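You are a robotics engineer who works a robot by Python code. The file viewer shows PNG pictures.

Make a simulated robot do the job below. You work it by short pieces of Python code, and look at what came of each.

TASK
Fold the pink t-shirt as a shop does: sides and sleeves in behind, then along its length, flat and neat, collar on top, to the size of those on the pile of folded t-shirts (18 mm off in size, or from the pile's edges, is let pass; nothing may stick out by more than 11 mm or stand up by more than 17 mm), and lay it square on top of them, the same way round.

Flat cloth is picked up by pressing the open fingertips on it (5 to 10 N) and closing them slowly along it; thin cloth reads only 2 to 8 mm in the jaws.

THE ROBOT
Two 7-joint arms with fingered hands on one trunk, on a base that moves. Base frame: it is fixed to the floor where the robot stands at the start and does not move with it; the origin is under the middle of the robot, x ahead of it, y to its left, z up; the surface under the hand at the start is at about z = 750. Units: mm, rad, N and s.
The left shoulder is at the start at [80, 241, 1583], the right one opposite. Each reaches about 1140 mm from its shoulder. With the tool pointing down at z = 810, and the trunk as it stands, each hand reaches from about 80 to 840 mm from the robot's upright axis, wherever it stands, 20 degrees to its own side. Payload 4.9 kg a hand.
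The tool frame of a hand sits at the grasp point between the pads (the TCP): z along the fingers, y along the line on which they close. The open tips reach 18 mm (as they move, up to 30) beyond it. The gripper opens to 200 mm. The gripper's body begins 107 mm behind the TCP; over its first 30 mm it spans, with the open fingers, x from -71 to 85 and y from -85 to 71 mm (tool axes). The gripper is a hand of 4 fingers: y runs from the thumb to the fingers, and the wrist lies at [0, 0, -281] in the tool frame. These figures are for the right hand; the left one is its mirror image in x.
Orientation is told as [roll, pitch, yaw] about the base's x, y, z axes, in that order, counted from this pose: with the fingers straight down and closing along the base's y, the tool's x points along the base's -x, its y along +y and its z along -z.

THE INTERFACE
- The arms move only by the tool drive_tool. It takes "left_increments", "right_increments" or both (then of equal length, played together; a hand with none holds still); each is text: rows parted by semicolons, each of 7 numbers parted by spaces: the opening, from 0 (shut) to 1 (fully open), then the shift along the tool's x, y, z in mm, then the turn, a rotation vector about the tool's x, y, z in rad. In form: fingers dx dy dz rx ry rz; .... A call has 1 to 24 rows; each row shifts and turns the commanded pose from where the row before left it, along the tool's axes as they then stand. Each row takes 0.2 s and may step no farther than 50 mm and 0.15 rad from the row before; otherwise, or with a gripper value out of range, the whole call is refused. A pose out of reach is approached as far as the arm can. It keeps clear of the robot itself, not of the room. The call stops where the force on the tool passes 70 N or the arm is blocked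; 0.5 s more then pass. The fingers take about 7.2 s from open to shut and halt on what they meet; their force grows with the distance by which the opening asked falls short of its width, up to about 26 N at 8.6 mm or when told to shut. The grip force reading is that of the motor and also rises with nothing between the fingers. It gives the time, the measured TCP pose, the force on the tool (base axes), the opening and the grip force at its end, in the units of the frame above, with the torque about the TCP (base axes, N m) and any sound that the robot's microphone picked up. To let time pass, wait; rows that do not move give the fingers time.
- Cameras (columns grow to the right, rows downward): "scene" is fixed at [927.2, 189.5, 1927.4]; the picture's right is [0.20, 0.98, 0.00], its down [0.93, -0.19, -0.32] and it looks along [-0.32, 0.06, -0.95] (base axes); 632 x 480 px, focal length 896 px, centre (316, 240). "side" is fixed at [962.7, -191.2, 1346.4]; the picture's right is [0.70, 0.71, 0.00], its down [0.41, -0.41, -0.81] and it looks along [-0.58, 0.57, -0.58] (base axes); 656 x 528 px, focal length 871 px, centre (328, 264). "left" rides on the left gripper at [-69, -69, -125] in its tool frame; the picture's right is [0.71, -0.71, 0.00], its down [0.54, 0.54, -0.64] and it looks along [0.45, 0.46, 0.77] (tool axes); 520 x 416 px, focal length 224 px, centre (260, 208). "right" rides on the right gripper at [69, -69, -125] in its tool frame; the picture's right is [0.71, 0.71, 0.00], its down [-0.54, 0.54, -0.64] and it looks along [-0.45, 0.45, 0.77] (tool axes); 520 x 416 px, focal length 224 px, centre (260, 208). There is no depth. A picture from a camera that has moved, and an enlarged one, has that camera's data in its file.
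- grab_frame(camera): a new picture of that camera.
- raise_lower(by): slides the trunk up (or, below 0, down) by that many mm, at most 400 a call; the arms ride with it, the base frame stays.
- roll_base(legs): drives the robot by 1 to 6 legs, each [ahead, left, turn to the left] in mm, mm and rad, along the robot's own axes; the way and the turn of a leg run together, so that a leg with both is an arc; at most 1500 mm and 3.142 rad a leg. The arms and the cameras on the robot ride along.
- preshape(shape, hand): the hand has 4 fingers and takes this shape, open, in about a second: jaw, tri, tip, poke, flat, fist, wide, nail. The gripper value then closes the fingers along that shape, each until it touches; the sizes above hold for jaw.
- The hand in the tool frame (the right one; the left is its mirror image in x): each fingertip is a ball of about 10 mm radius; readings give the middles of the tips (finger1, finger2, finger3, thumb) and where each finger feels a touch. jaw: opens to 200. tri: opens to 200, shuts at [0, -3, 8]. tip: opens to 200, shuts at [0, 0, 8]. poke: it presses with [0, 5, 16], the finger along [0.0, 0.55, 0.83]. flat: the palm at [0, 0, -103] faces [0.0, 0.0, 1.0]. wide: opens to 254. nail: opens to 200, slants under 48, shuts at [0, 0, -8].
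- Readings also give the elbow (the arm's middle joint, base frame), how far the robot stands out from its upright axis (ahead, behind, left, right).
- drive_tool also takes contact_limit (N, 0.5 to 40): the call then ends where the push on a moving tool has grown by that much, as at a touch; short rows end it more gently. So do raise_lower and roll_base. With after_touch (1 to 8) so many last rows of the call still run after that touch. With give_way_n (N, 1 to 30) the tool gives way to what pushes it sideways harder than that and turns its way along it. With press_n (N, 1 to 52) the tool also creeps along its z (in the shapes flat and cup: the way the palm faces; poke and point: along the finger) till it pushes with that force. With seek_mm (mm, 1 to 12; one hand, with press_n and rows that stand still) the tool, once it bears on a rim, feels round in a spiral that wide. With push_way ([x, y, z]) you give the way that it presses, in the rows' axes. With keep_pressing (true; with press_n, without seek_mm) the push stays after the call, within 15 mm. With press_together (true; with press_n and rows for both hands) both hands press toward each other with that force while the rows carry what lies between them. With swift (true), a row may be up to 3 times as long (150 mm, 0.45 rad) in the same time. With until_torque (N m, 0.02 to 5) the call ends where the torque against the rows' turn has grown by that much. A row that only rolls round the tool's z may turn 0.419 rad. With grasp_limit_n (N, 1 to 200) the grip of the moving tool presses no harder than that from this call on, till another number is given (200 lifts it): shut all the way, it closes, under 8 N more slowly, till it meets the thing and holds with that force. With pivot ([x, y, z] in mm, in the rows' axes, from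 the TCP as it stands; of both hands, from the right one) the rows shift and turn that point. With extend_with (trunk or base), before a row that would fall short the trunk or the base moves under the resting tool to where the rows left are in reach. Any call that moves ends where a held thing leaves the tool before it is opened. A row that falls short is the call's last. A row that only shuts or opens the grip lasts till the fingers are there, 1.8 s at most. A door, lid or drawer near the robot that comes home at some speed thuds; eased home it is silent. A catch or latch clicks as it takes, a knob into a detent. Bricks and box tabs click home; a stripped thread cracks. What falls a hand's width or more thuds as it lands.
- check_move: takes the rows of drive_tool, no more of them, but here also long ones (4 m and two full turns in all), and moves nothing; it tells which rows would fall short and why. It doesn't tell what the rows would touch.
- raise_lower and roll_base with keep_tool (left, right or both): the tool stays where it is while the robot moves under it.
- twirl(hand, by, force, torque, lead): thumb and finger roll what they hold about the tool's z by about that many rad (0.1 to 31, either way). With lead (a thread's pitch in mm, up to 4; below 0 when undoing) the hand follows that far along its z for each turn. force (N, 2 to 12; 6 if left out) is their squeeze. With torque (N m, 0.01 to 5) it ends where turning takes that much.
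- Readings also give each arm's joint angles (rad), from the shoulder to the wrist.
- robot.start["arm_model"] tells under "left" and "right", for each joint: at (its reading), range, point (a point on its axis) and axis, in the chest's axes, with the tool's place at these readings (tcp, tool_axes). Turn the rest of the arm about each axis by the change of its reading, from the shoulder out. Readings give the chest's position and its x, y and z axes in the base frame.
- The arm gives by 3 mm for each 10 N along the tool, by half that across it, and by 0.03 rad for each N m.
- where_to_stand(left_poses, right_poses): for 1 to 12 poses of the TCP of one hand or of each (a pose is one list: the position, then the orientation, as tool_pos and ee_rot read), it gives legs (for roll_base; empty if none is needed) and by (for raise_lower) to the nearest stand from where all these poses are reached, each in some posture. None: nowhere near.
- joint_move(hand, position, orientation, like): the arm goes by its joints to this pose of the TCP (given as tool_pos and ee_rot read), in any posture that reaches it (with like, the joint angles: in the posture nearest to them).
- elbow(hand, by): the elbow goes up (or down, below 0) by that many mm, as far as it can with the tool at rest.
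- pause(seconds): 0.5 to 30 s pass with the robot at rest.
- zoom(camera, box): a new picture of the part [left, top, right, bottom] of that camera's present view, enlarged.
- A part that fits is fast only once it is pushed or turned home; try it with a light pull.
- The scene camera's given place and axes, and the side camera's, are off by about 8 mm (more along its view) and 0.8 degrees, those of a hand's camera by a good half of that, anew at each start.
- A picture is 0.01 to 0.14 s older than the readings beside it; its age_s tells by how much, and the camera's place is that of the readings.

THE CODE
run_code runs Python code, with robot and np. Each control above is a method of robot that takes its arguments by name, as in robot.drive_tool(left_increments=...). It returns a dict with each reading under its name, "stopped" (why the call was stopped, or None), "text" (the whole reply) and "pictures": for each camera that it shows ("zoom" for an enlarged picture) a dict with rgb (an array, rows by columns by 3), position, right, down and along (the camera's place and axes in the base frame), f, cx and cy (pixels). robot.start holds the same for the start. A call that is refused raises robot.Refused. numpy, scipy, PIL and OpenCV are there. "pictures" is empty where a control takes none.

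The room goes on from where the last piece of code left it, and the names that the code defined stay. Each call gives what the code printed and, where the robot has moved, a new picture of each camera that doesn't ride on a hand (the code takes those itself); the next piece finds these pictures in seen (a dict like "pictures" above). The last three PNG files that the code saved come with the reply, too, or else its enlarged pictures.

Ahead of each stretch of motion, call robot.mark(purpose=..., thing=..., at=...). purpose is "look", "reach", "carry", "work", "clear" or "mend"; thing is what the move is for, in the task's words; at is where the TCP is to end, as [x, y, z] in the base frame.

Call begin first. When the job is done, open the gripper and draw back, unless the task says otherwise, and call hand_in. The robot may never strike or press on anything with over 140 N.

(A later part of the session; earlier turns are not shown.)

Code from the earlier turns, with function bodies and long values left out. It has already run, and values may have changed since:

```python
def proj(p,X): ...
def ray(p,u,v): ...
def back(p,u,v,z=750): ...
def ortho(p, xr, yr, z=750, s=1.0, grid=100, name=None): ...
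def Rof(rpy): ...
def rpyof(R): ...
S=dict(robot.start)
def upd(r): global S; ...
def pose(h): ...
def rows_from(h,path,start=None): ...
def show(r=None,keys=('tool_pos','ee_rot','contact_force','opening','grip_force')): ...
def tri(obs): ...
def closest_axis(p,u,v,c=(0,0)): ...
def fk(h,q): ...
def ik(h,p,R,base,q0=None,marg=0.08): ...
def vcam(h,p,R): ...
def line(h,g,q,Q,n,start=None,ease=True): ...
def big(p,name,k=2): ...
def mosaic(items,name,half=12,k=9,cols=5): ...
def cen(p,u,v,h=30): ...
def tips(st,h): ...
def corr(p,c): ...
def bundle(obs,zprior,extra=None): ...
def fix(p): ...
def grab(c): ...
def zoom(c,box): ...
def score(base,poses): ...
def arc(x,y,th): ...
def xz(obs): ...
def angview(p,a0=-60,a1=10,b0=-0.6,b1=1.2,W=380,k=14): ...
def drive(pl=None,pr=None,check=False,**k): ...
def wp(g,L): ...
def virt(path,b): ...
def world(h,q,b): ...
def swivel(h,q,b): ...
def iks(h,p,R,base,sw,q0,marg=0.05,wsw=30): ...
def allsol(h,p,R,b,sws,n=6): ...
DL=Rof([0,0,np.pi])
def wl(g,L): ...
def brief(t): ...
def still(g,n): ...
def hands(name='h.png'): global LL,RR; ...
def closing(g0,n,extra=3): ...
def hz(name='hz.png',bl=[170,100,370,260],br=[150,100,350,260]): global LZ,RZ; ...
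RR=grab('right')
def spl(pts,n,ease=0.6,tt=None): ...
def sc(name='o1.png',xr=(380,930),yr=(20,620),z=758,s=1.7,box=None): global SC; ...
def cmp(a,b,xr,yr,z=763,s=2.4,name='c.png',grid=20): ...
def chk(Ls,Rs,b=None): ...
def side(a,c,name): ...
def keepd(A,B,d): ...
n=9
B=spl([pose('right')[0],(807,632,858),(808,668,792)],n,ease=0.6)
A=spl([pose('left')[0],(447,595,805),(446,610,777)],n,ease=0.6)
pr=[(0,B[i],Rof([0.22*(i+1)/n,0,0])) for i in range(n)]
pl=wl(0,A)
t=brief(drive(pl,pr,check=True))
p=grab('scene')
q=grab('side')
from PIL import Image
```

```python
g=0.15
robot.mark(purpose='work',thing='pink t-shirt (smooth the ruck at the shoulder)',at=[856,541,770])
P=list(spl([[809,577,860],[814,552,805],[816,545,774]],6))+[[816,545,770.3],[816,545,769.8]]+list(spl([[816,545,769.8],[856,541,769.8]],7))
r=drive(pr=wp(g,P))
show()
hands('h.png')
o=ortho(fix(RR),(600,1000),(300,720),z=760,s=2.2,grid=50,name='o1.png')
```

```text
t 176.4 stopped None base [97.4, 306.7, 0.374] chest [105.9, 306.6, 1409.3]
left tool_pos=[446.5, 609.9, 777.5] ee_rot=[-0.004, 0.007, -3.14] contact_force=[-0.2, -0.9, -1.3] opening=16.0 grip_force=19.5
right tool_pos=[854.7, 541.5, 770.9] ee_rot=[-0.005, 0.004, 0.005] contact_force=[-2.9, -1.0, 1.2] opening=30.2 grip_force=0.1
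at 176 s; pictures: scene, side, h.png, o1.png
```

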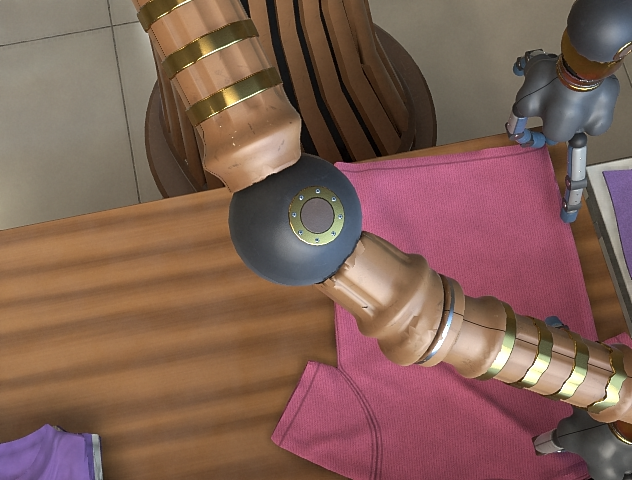

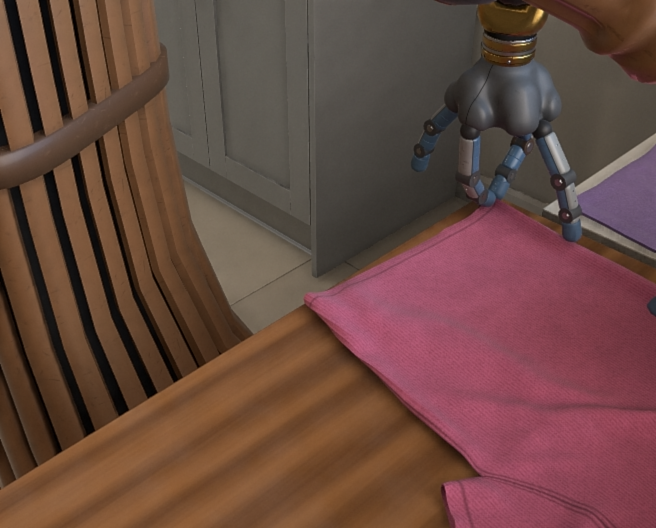

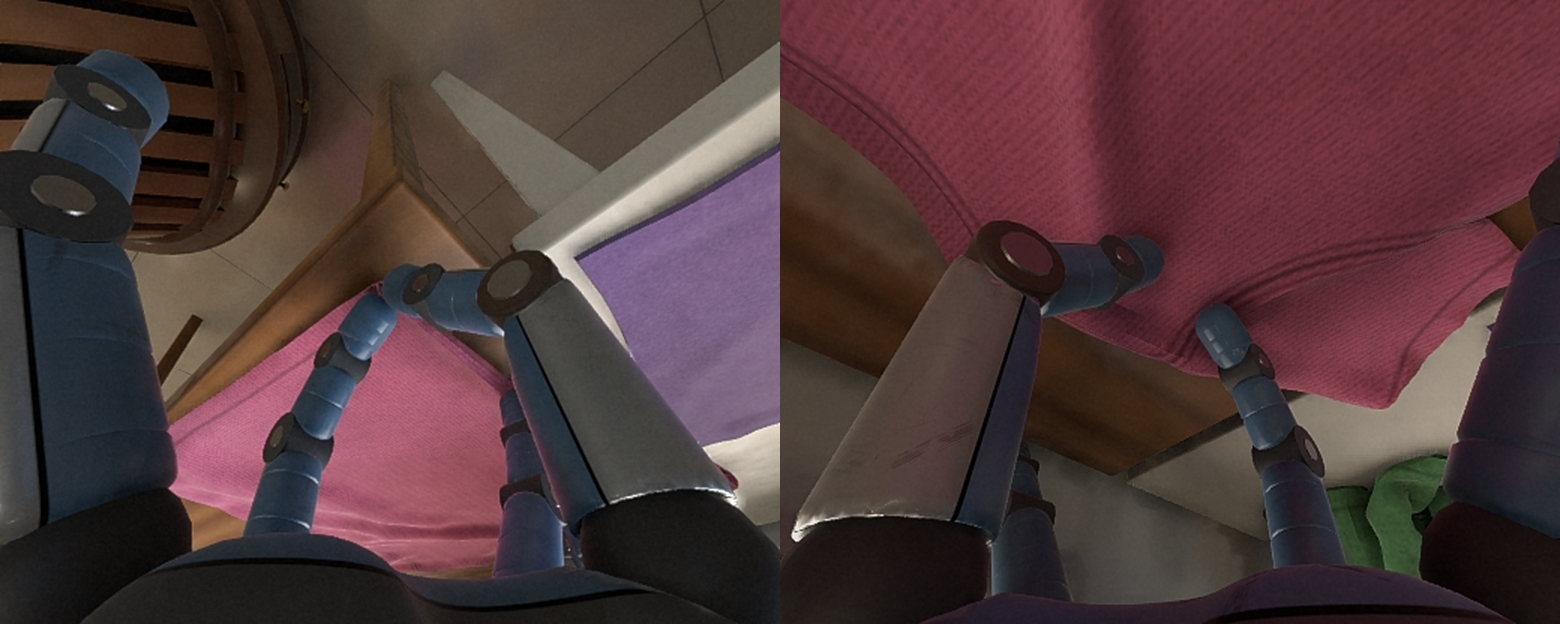

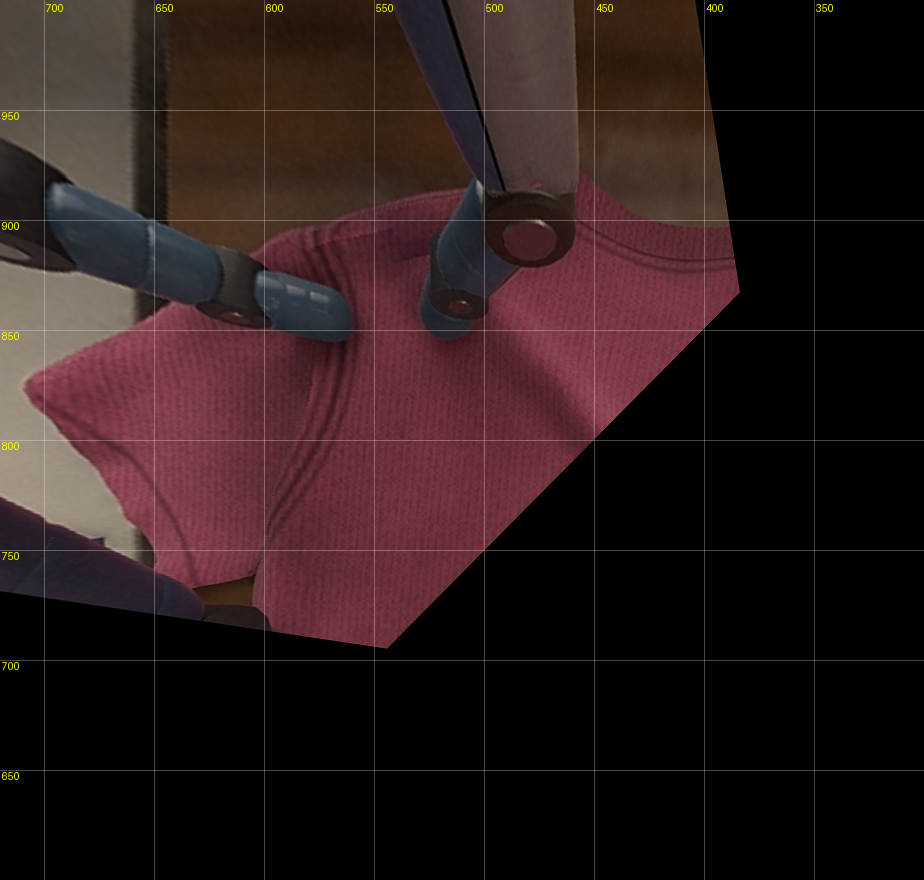

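```python
robot.mark(purpose='clear',thing='pink t-shirt',at=[446,606,815])
pl=[(0.10,np.array([446.4,609.8,777.3]),DL),(0.14,np.array([446.4,609.8,777.3]),DL),(0.18,np.array([446.4,609.8,778]),DL),(0.2,np.array([446.4,609.8,779]),DL),(0.2,np.array([446.4,609.8,781]),DL),(0.2,np.array([446.4,609.5,788]),DL),(0.2,np.array([446,608,802]),DL),(0.2,np.array([446,602,820]),DL)]
pr=wp(0.15,[[855,541,770.5]]*2+[[854.5,541,773],[854,541,778],[853,541,785],[851,540,793],[846,538,802],[836,532,812]])
Lp=spl([[446,602,820],[442,520,850],[436,380,850],[434,310,835]],13,ease=0.4)
Rp=spl([[836,532,812],[800,440,850],[780,270,855],[774,180,840]],13,ease=0.4)
pl+=wl(0.2,Lp);pr+=wp(0.2,Rp)
print(brief(drive(pl,pr,check=True)))
r=drive(pl[:8],pr[:8])
robot.mark(purpose='reach',thing='pink t-shirt (hem corner and sleeve tip, first side)',at=[774,180,840])
r=drive(pl[8:],pr[8:])
show()
hands('h.png')
sc('o1.png',xr=(380,950),yr=(100,720))
```

```text
['every row is in reach']
t 182.7 stopped None base [97.4, 306.7, 0.374] chest [106.5, 302.2, 1409.1]
left tool_pos=[432.7, 308.9, 835.0] ee_rot=[-0.003, -0.003, 3.135] contact_force=[-1.2, 0.8, 1.1] opening=40.7 grip_force=0.1
right tool_pos=[774.3, 178.8, 839.9] ee_rot=[0.002, 0.0, -0.004] contact_force=[-1.1, -0.5, -0.9] opening=39.7 grip_force=0.0
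at 183 s; pictures: scene, side, h.png, o1.png
```

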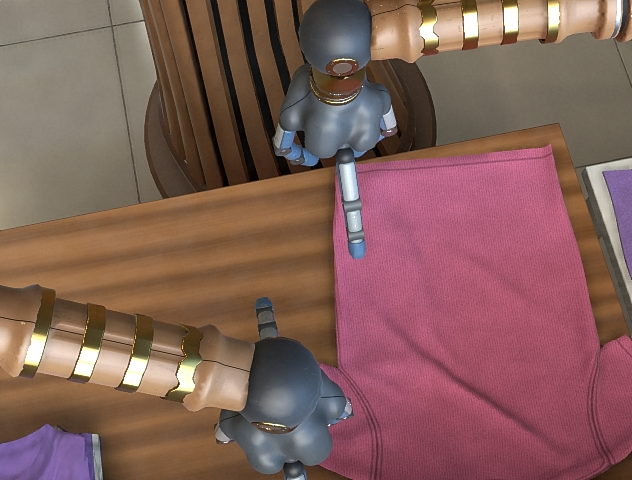

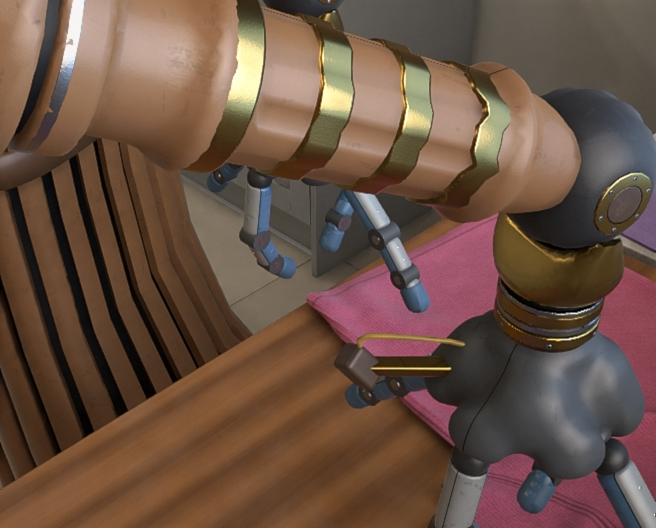

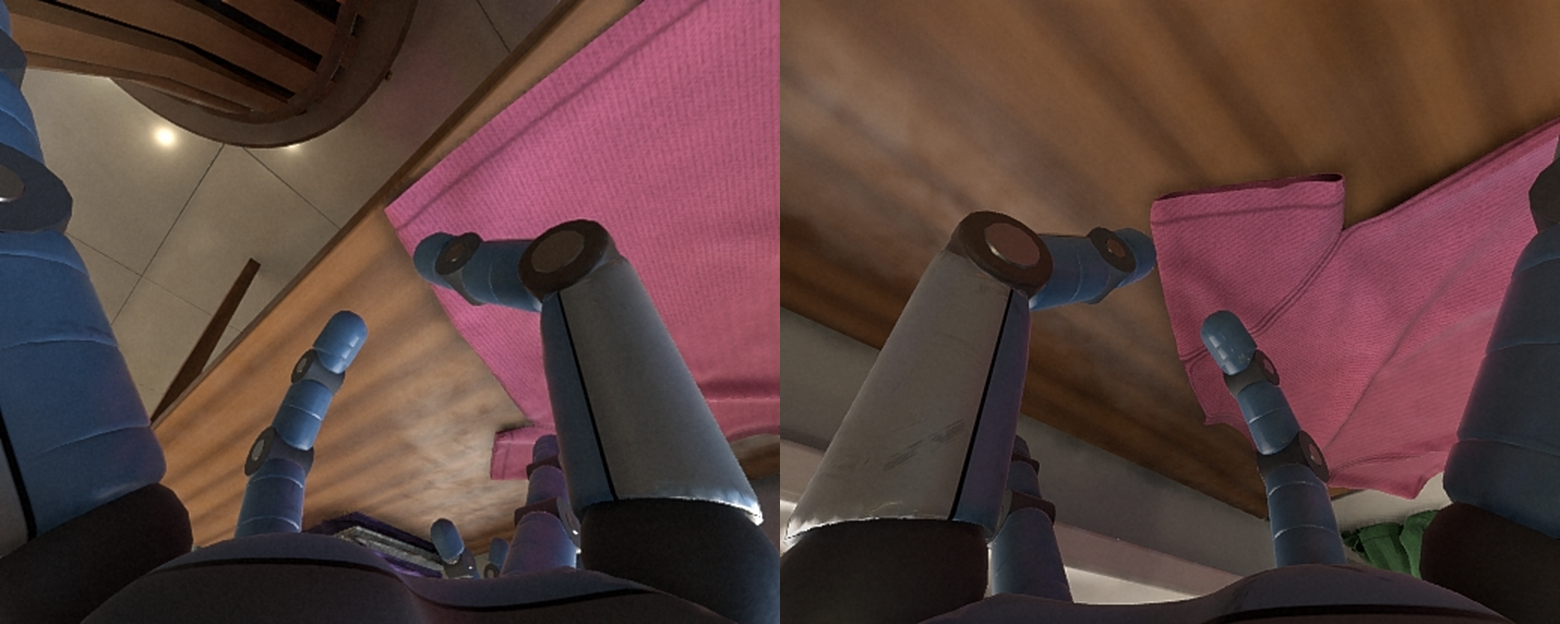

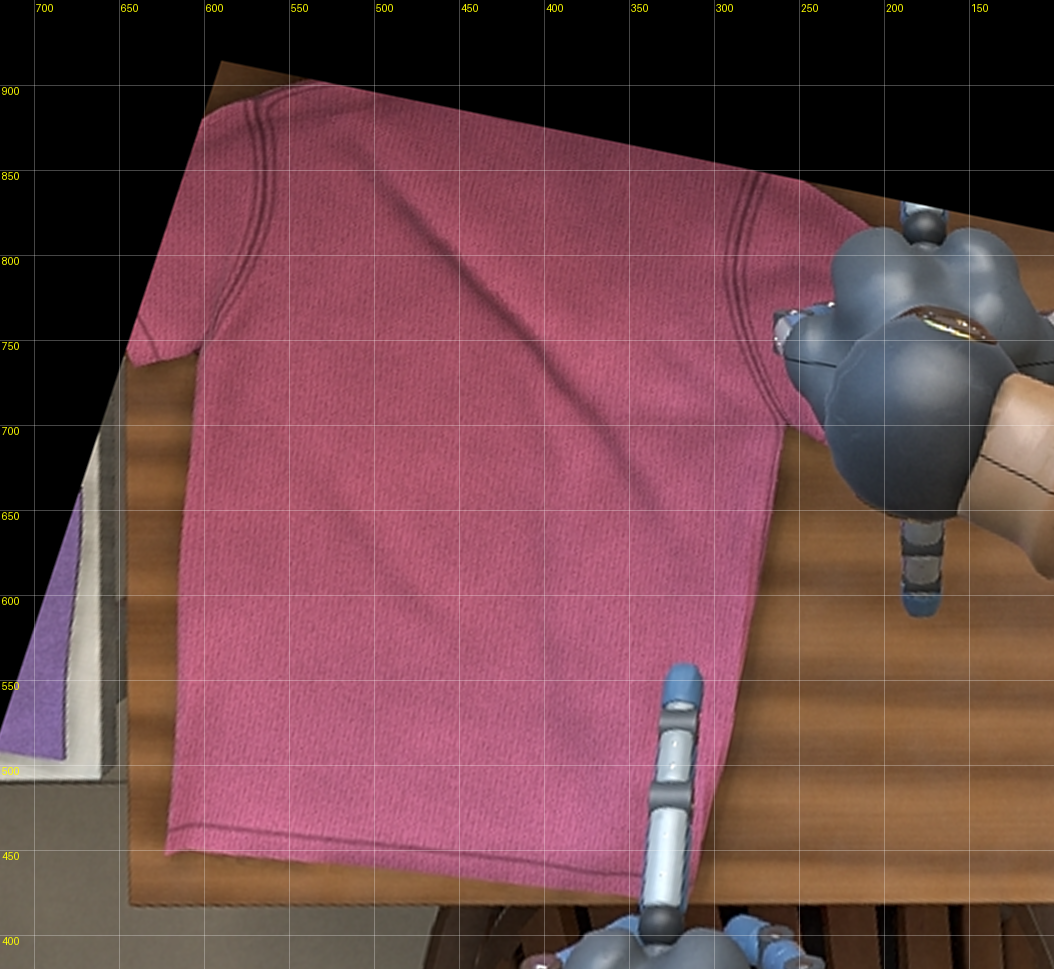

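```python
z1=zoom('side',[290,270,420,400])
z2=zoom('left',[230,100,330,200])
z3=zoom('right',[340,50,520,190])
from PIL import Image
Image.fromarray(z1['rgb']).resize((900,900)).save('z1.png')
Image.fromarray(z2['rgb']).resize((900,900)).save('z2.png')
Image.fromarray(z3['rgb']).resize((1080,840)).save('z3.png')
```

```text
at 183 s; pictures: z1.png, z2.png, z3.png
```

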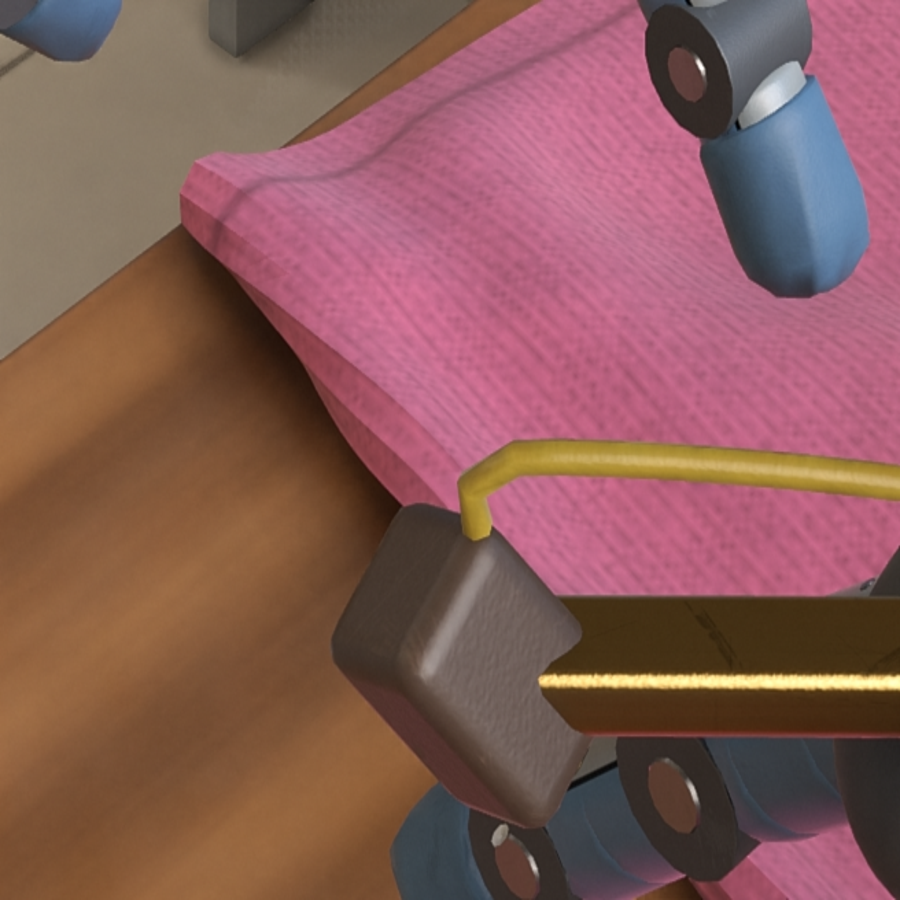

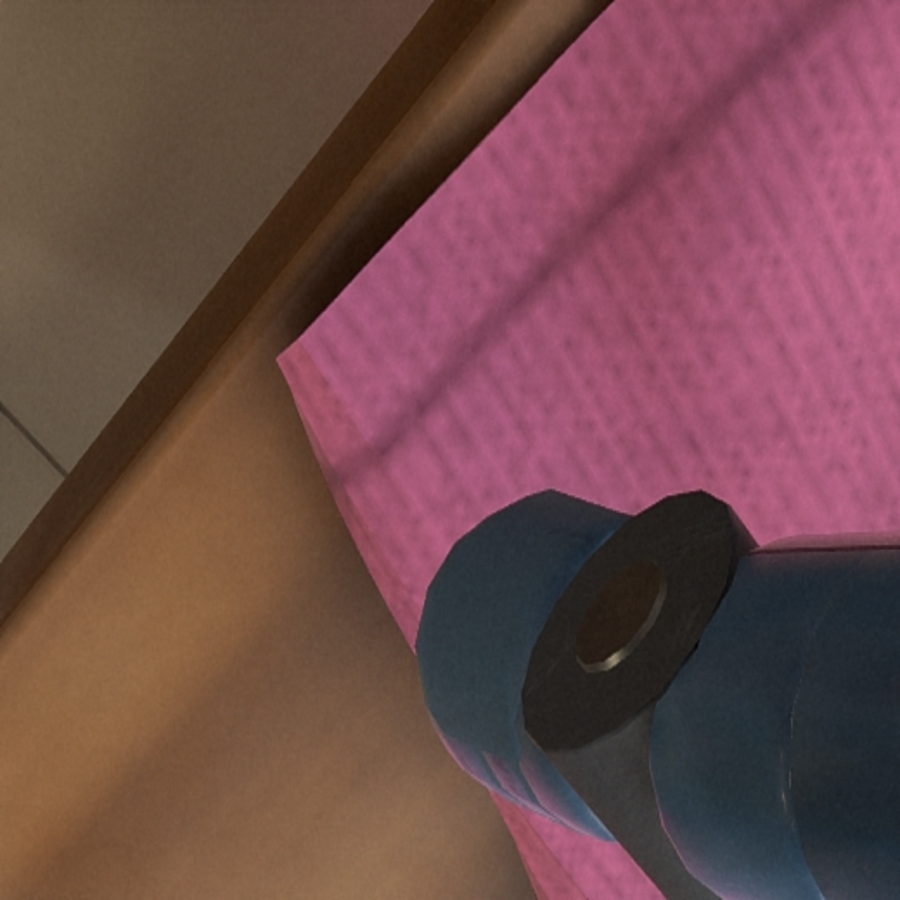

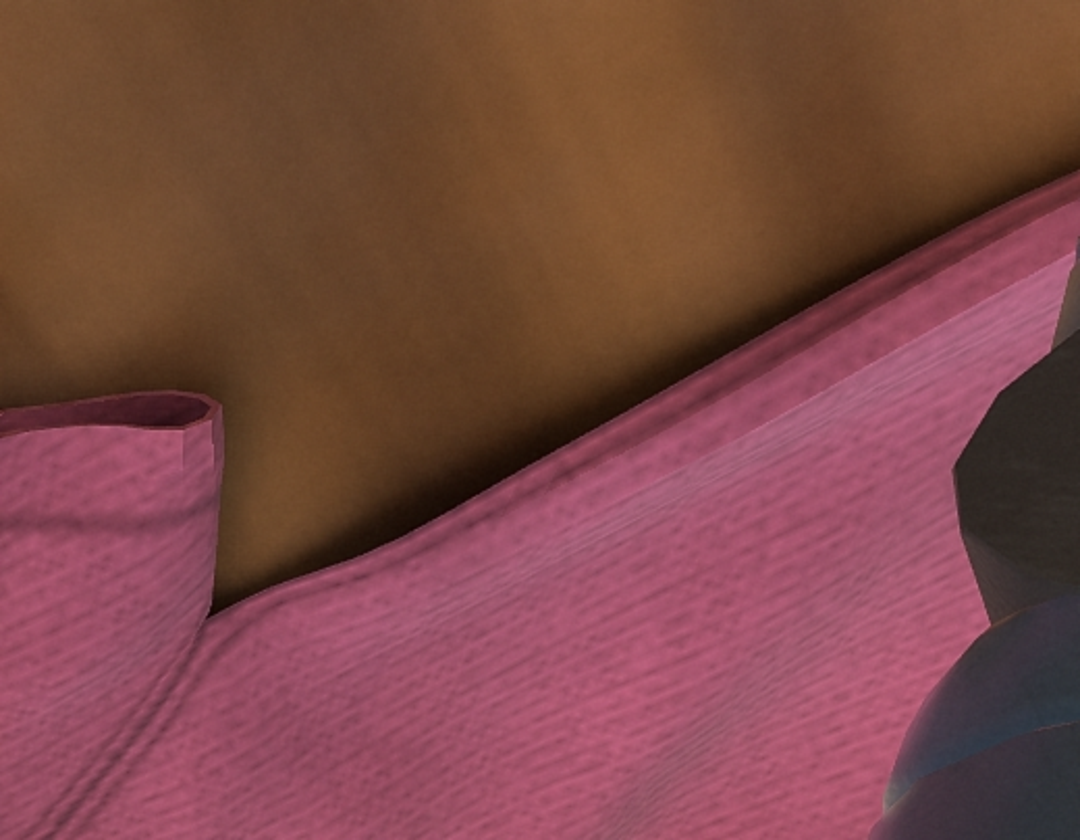

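```python
p0=robot.start['pictures']['scene']
o=ortho(fix(p0),(380,950),(-100,650),z=758,s=1.5,grid=50,name='o0.png')
o=ortho(fix(LL),(390,720),(200,480),z=765,s=3,grid=50,name='o1.png')
print(tri([(fix(z1),*(np.array([182,195])*z1['rgb'].shape[1]/900)),(fix(z2),*(np.array([277,358])*z2['rgb'].shape[1]/900))]))
```

```text
Traceback (most recent call last):
  File "code77", line 2, in <module>
    o=ortho(fix(p0),(380,950),(-100,650),z=758,s=1.5,grid=50,name='o0.png')
            ~~~^^^^
  File "code10", line 40, in fix
    def fix(p): return corr(p,CP[p['cam']])
                                 ~^^^^^^^
KeyError: 'cam'
at 183 s; pictures: none, as the robot has not moved
```

```python
p0=dict(robot.start['pictures']['scene']);p0['cam']='scene'
o=ortho(fix(p0),(380,950),(-100,650),z=758,s=1.5,grid=50,name='o0.png')
o=ortho(fix(LL),(390,720),(200,480),z=765,s=3,grid=50,name='o1.png')
print(z1['rgb'].shape,z2['rgb'].shape)
print(tri([(fix(z1),*(np.array([182,195])*z1['rgb'].shape[1]/900)),(fix(z2),*(np.array([277,358])*z2['rgb'].shape[1]/900))]))
```

```text
(528, 656, 3) (416, 520, 3)
(array([426.4, 311.1, 761.5]), [0.4, 0.4])
at 183 s; pictures: o0.png, o1.png
```

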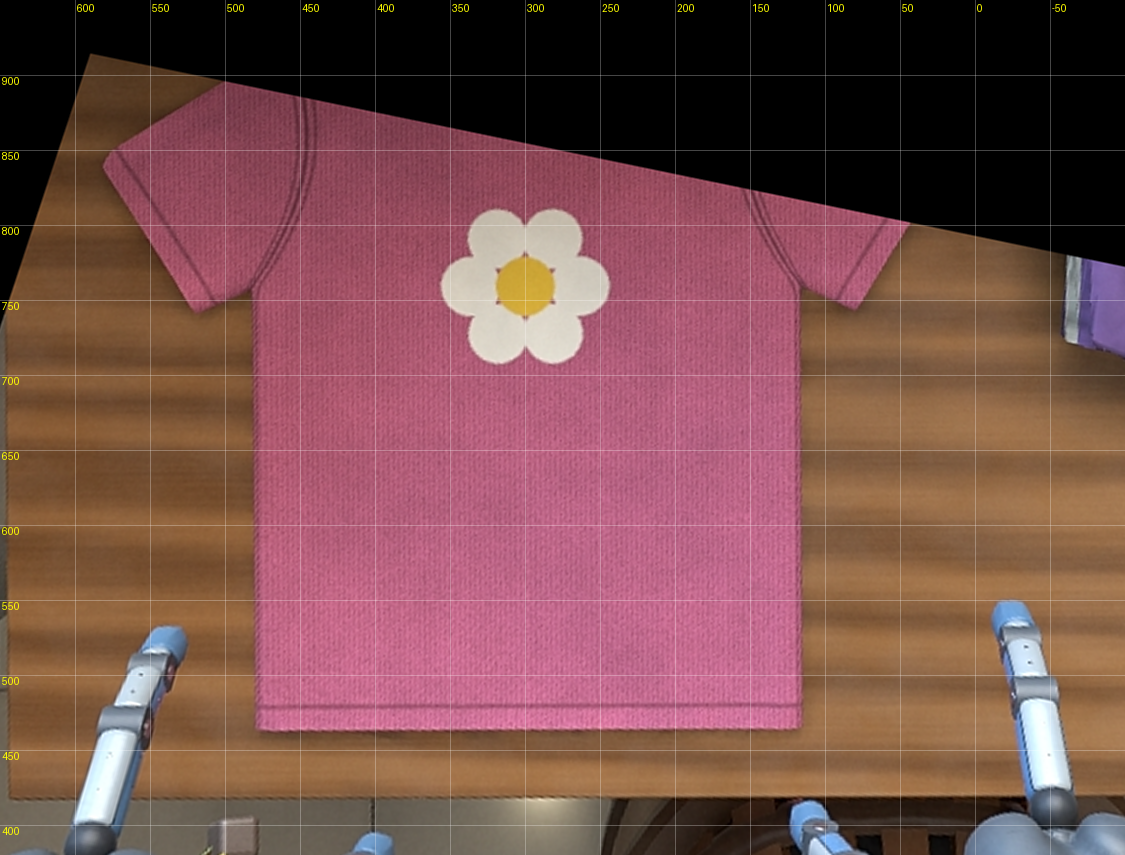

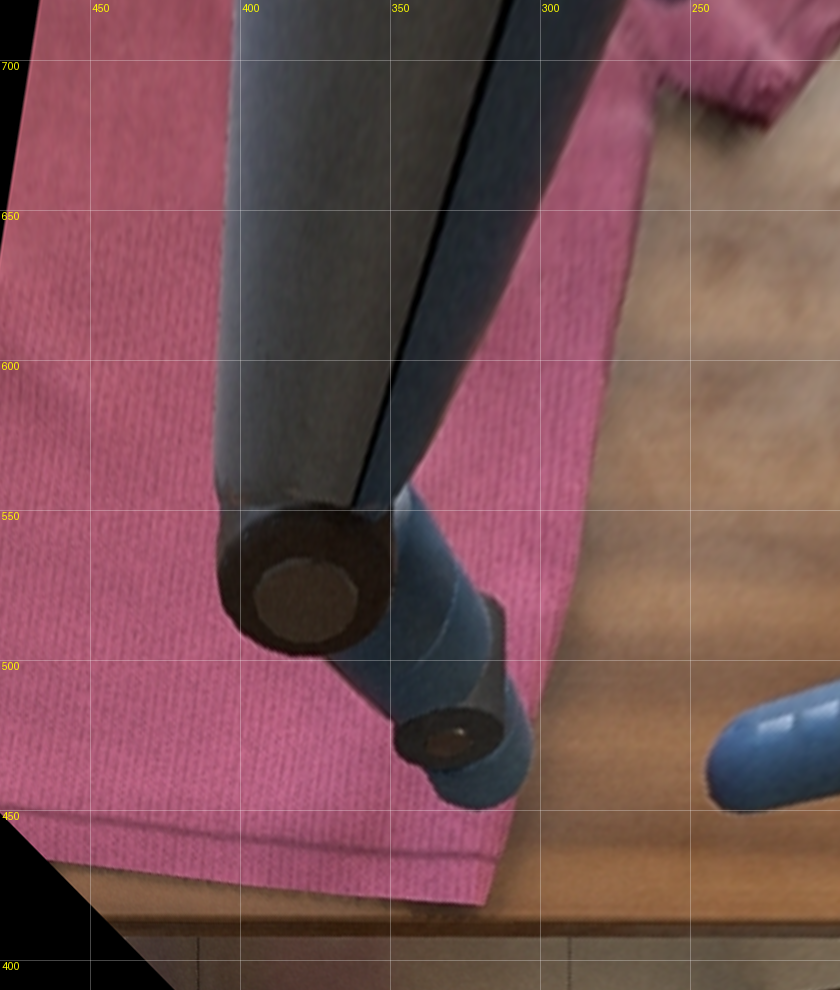

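```python
def zz(z,u,v,W=900,H=900): return (fix(z),u*z['rgb'].shape[1]/W,v*z['rgb'].shape[0]/H)
print(tri([zz(z1,182,195),zz(z2,277,358)]))
print(tri([zz(z1,197,160),zz(z2,297,343)]))
print(tri([zz(z1,218,230),zz(z2,335,485)]))
# hem stitch line from the side picture, intersected with the vertical plane through the line seen from the scene camera
z4=zoom('scene',[320,130,480,250]);big(z4,'z4.png',2)
z5=zoom('side',[290,230,440,350]);big(z5,'z5.png',2)
```

```text
(array([419.1, 318.4, 762.7]), [0.2, 0.2])
(array([418.7, 322.7, 767.1]), [0.4, 0.4])
(array([433.2, 314.7, 765.8]), [0.2, 0.2])
at 183 s; pictures: z4.png, z5.png
```

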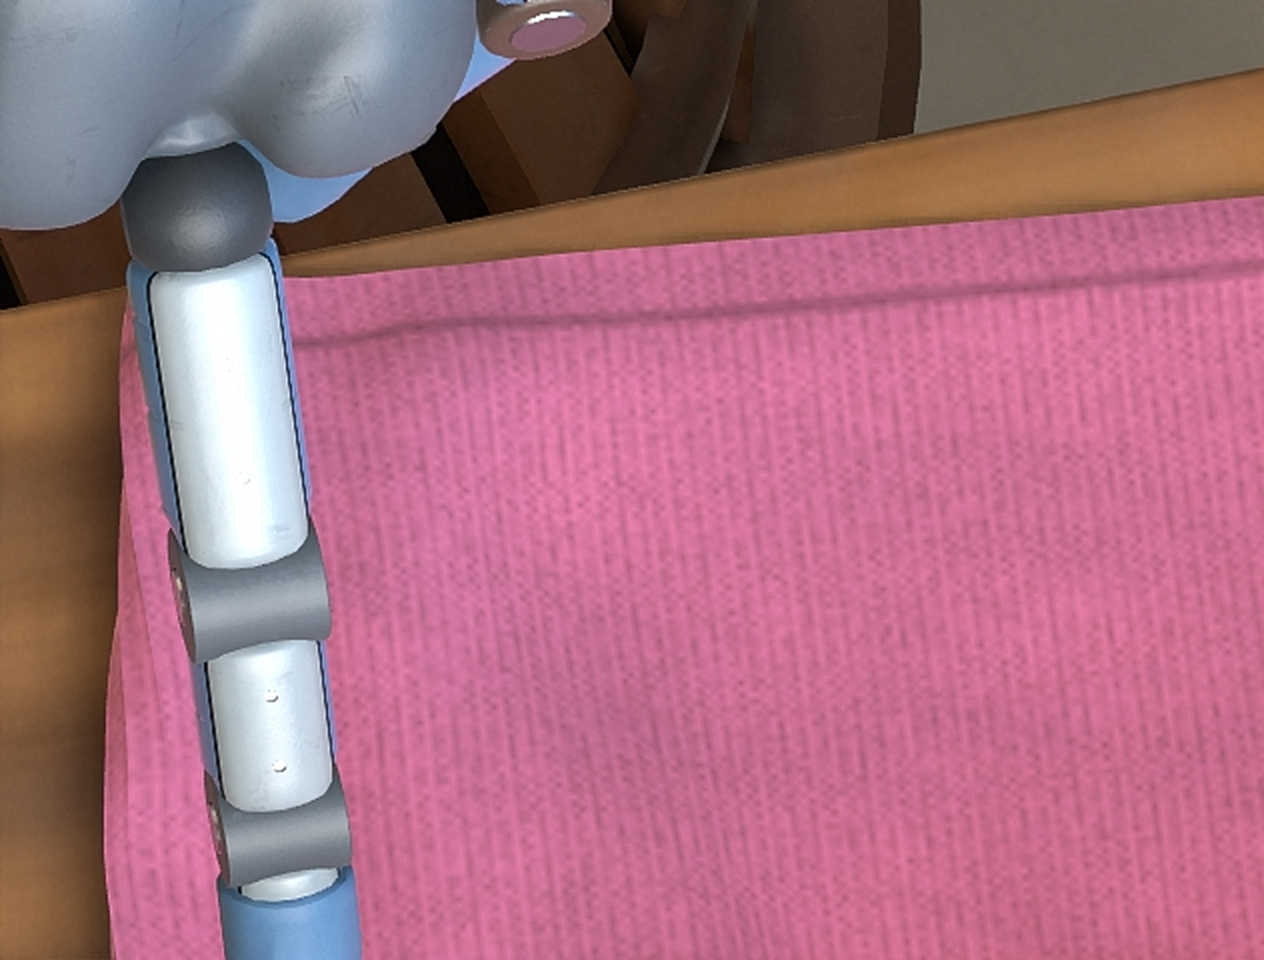

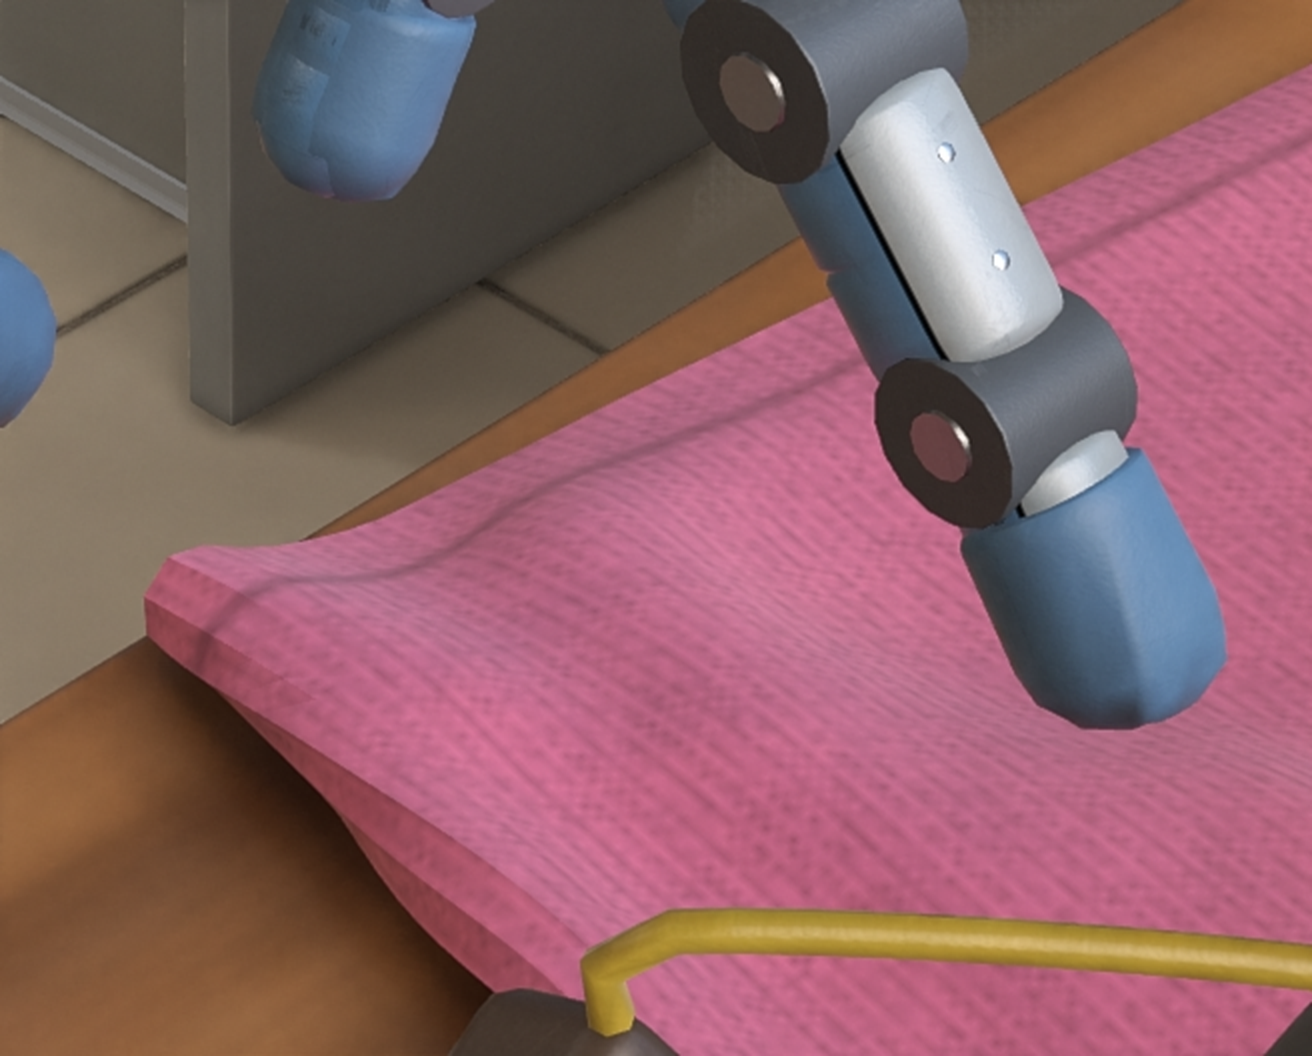

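```python
o=ortho(fix(RR),(640,960),(100,420),z=760,s=2.8,grid=50,name='o1.png')
print(chk([[436,322,776],[436,215,790],[436,300,870],[436,380,790]],[[772,162,776],[772,57,790],[772,225,930],[772,400,790]]))
```

```text
['every row is in reach']
at 183 s; pictures: scene, side, o1.png
```

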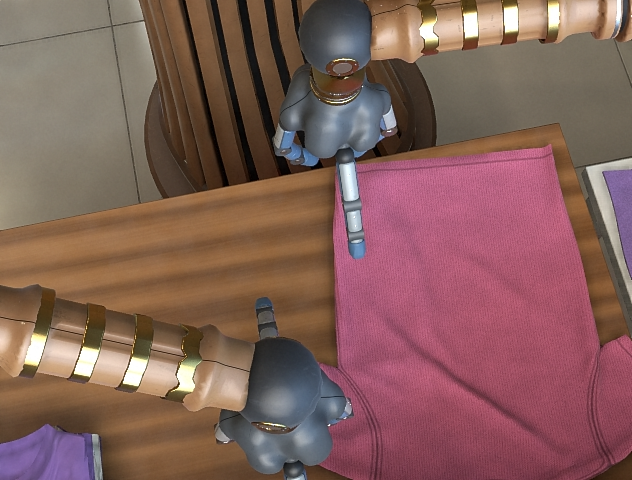

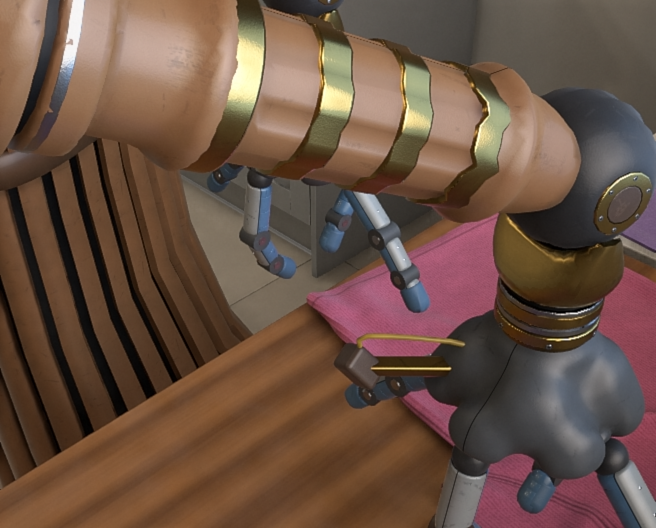

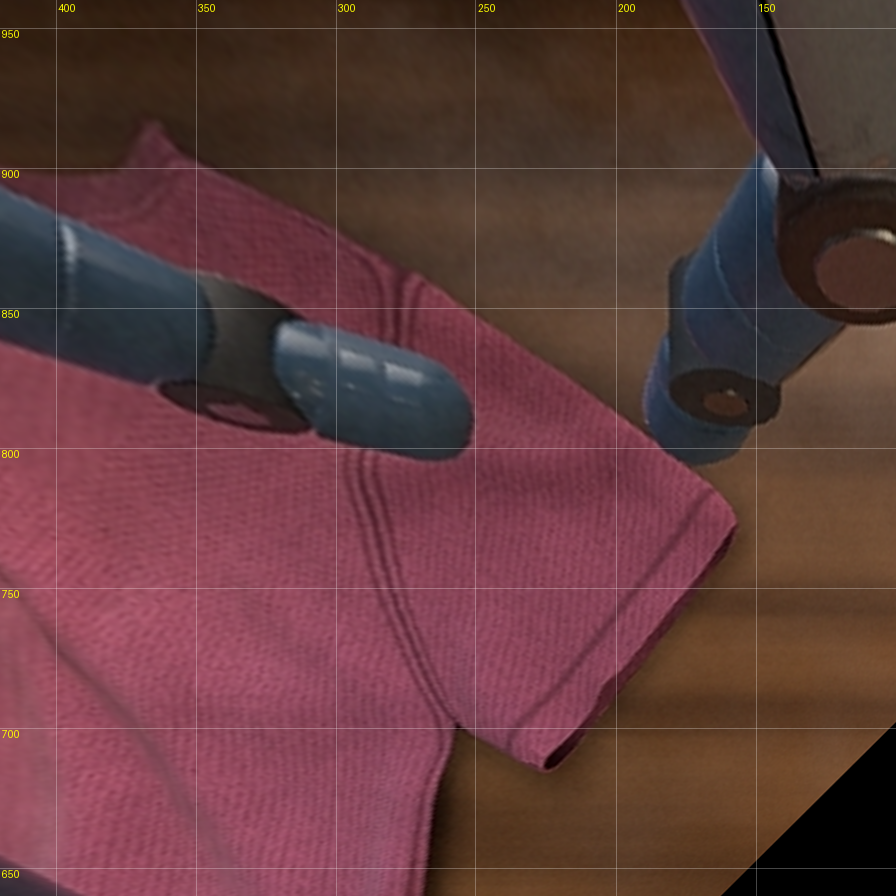

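```python
robot.mark(purpose='reach',thing='pink t-shirt (hem corner and sleeve tip, first side)',at=[772,167,770])
pl=wl(0.14,spl([[433,309,835],[436,320,800],[436,322,776]],6))
pr=wp(0.2,spl([[774,179,840],[772,168,802],[772,167,776]],6))
r=drive(pl,pr)
r=upd(robot.drive_tool(left_increments=still(0.14,4)+'; '+closing(0.14,10),right_increments=still(0.2,4)+'; '+closing(0.2,10),press_n=6,grasp_limit_n=20))
show()
hz('hz.png')
```

```text
t 191.9 stopped None base [97.4, 306.7, 0.374] chest [105.3, 302.6, 1409.3]
left tool_pos=[436.4, 322.1, 767.1] ee_rot=[-0.003, 0.005, -3.14] contact_force=[0.7, 1.0, 5.1] opening=14.2 grip_force=19.5
right tool_pos=[772.3, 168.1, 764.3] ee_rot=[0.0, -0.005, 0.005] contact_force=[-1.8, -2.2, 7.7] opening=14.8 grip_force=20.2
at 192 s; pictures: scene, side, hz.png
```

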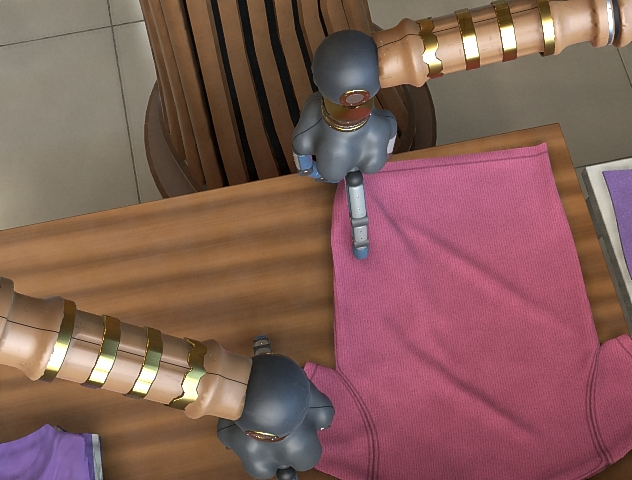

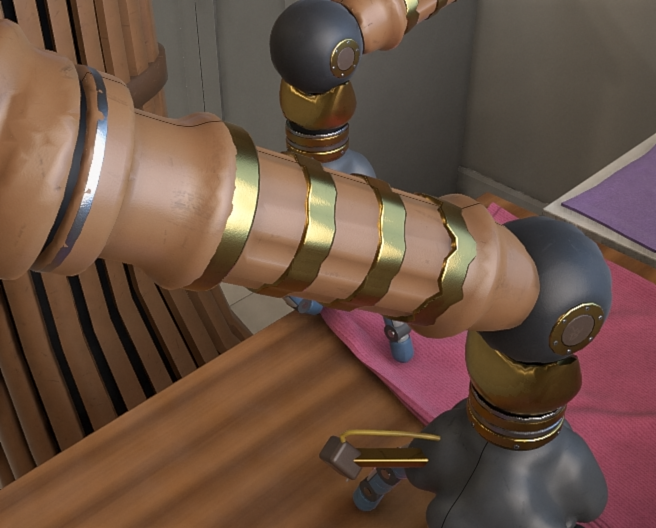

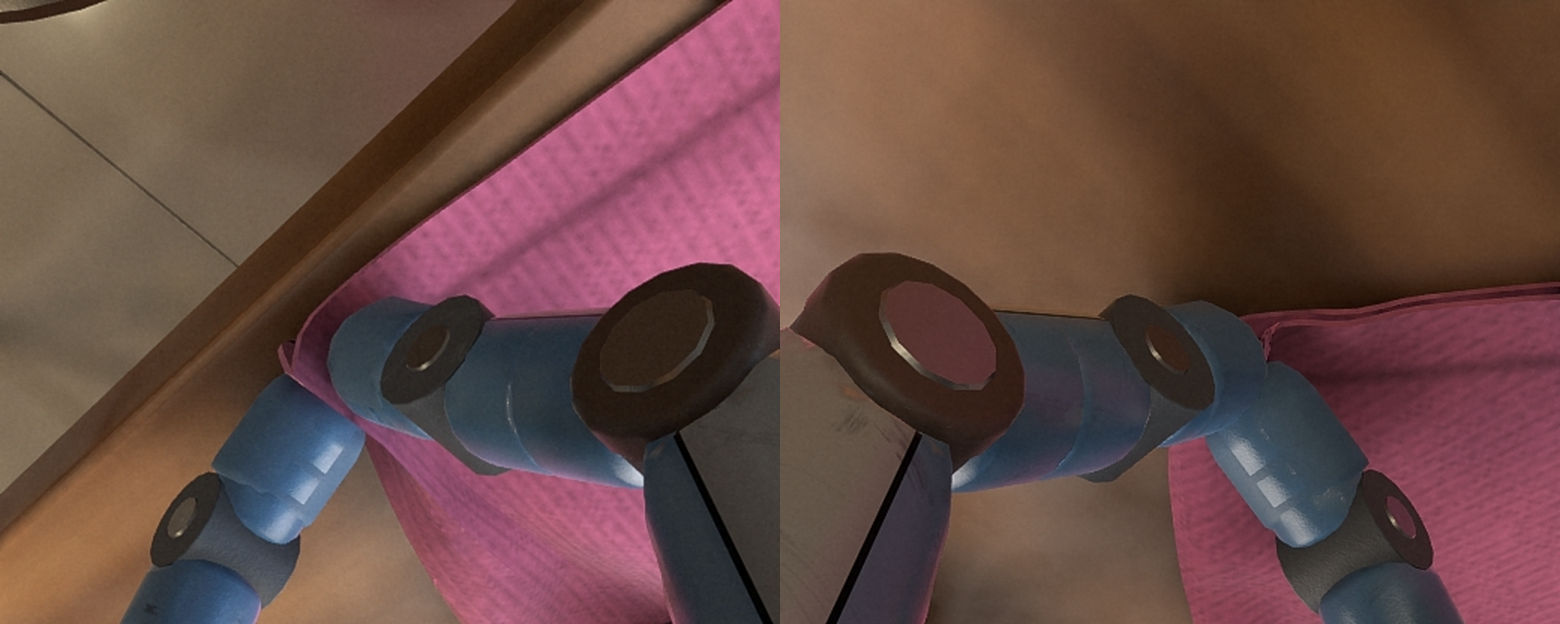

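```python
robot.mark(purpose='work',thing='pink t-shirt (draw it flat onto the table)',at=[794,60,783])
pl=wl(0,spl([[436.4,322,767],[436.5,320,779],[439,304,785],[454,207,785]],16))
pr=wp(0,spl([[772.3,168,764.3],[772.6,166,777],[776,151,783],[794,60,783]],16))
print(brief(drive(pl,pr,check=True)))
r=drive(pl,pr)
show()
hands('h.png')
sc('o1.png',xr=(380,950),yr=(0,650))
```

```text
['every row is in reach']
t 193.2 stopped stopped in row 5 (right hand): the held thing left the tool; the commanded pose is now the measured one base [97.4, 306.6, 0.374] chest [106.5, 301.8, 1409.2]
left tool_pos=[438.7, 306.3, 782.5] ee_rot=[0.002, -0.005, -3.14] contact_force=[-0.7, 0.8, -0.5] opening=14.2 grip_force=19.8
right tool_pos=[775.5, 154.6, 779.9] ee_rot=[0.003, 0.005, -0.003] contact_force=[0.0, 0.1, -1.5] opening=3.4 grip_force=0.1
at 194 s; pictures: scene, side, h.png, o1.png
```

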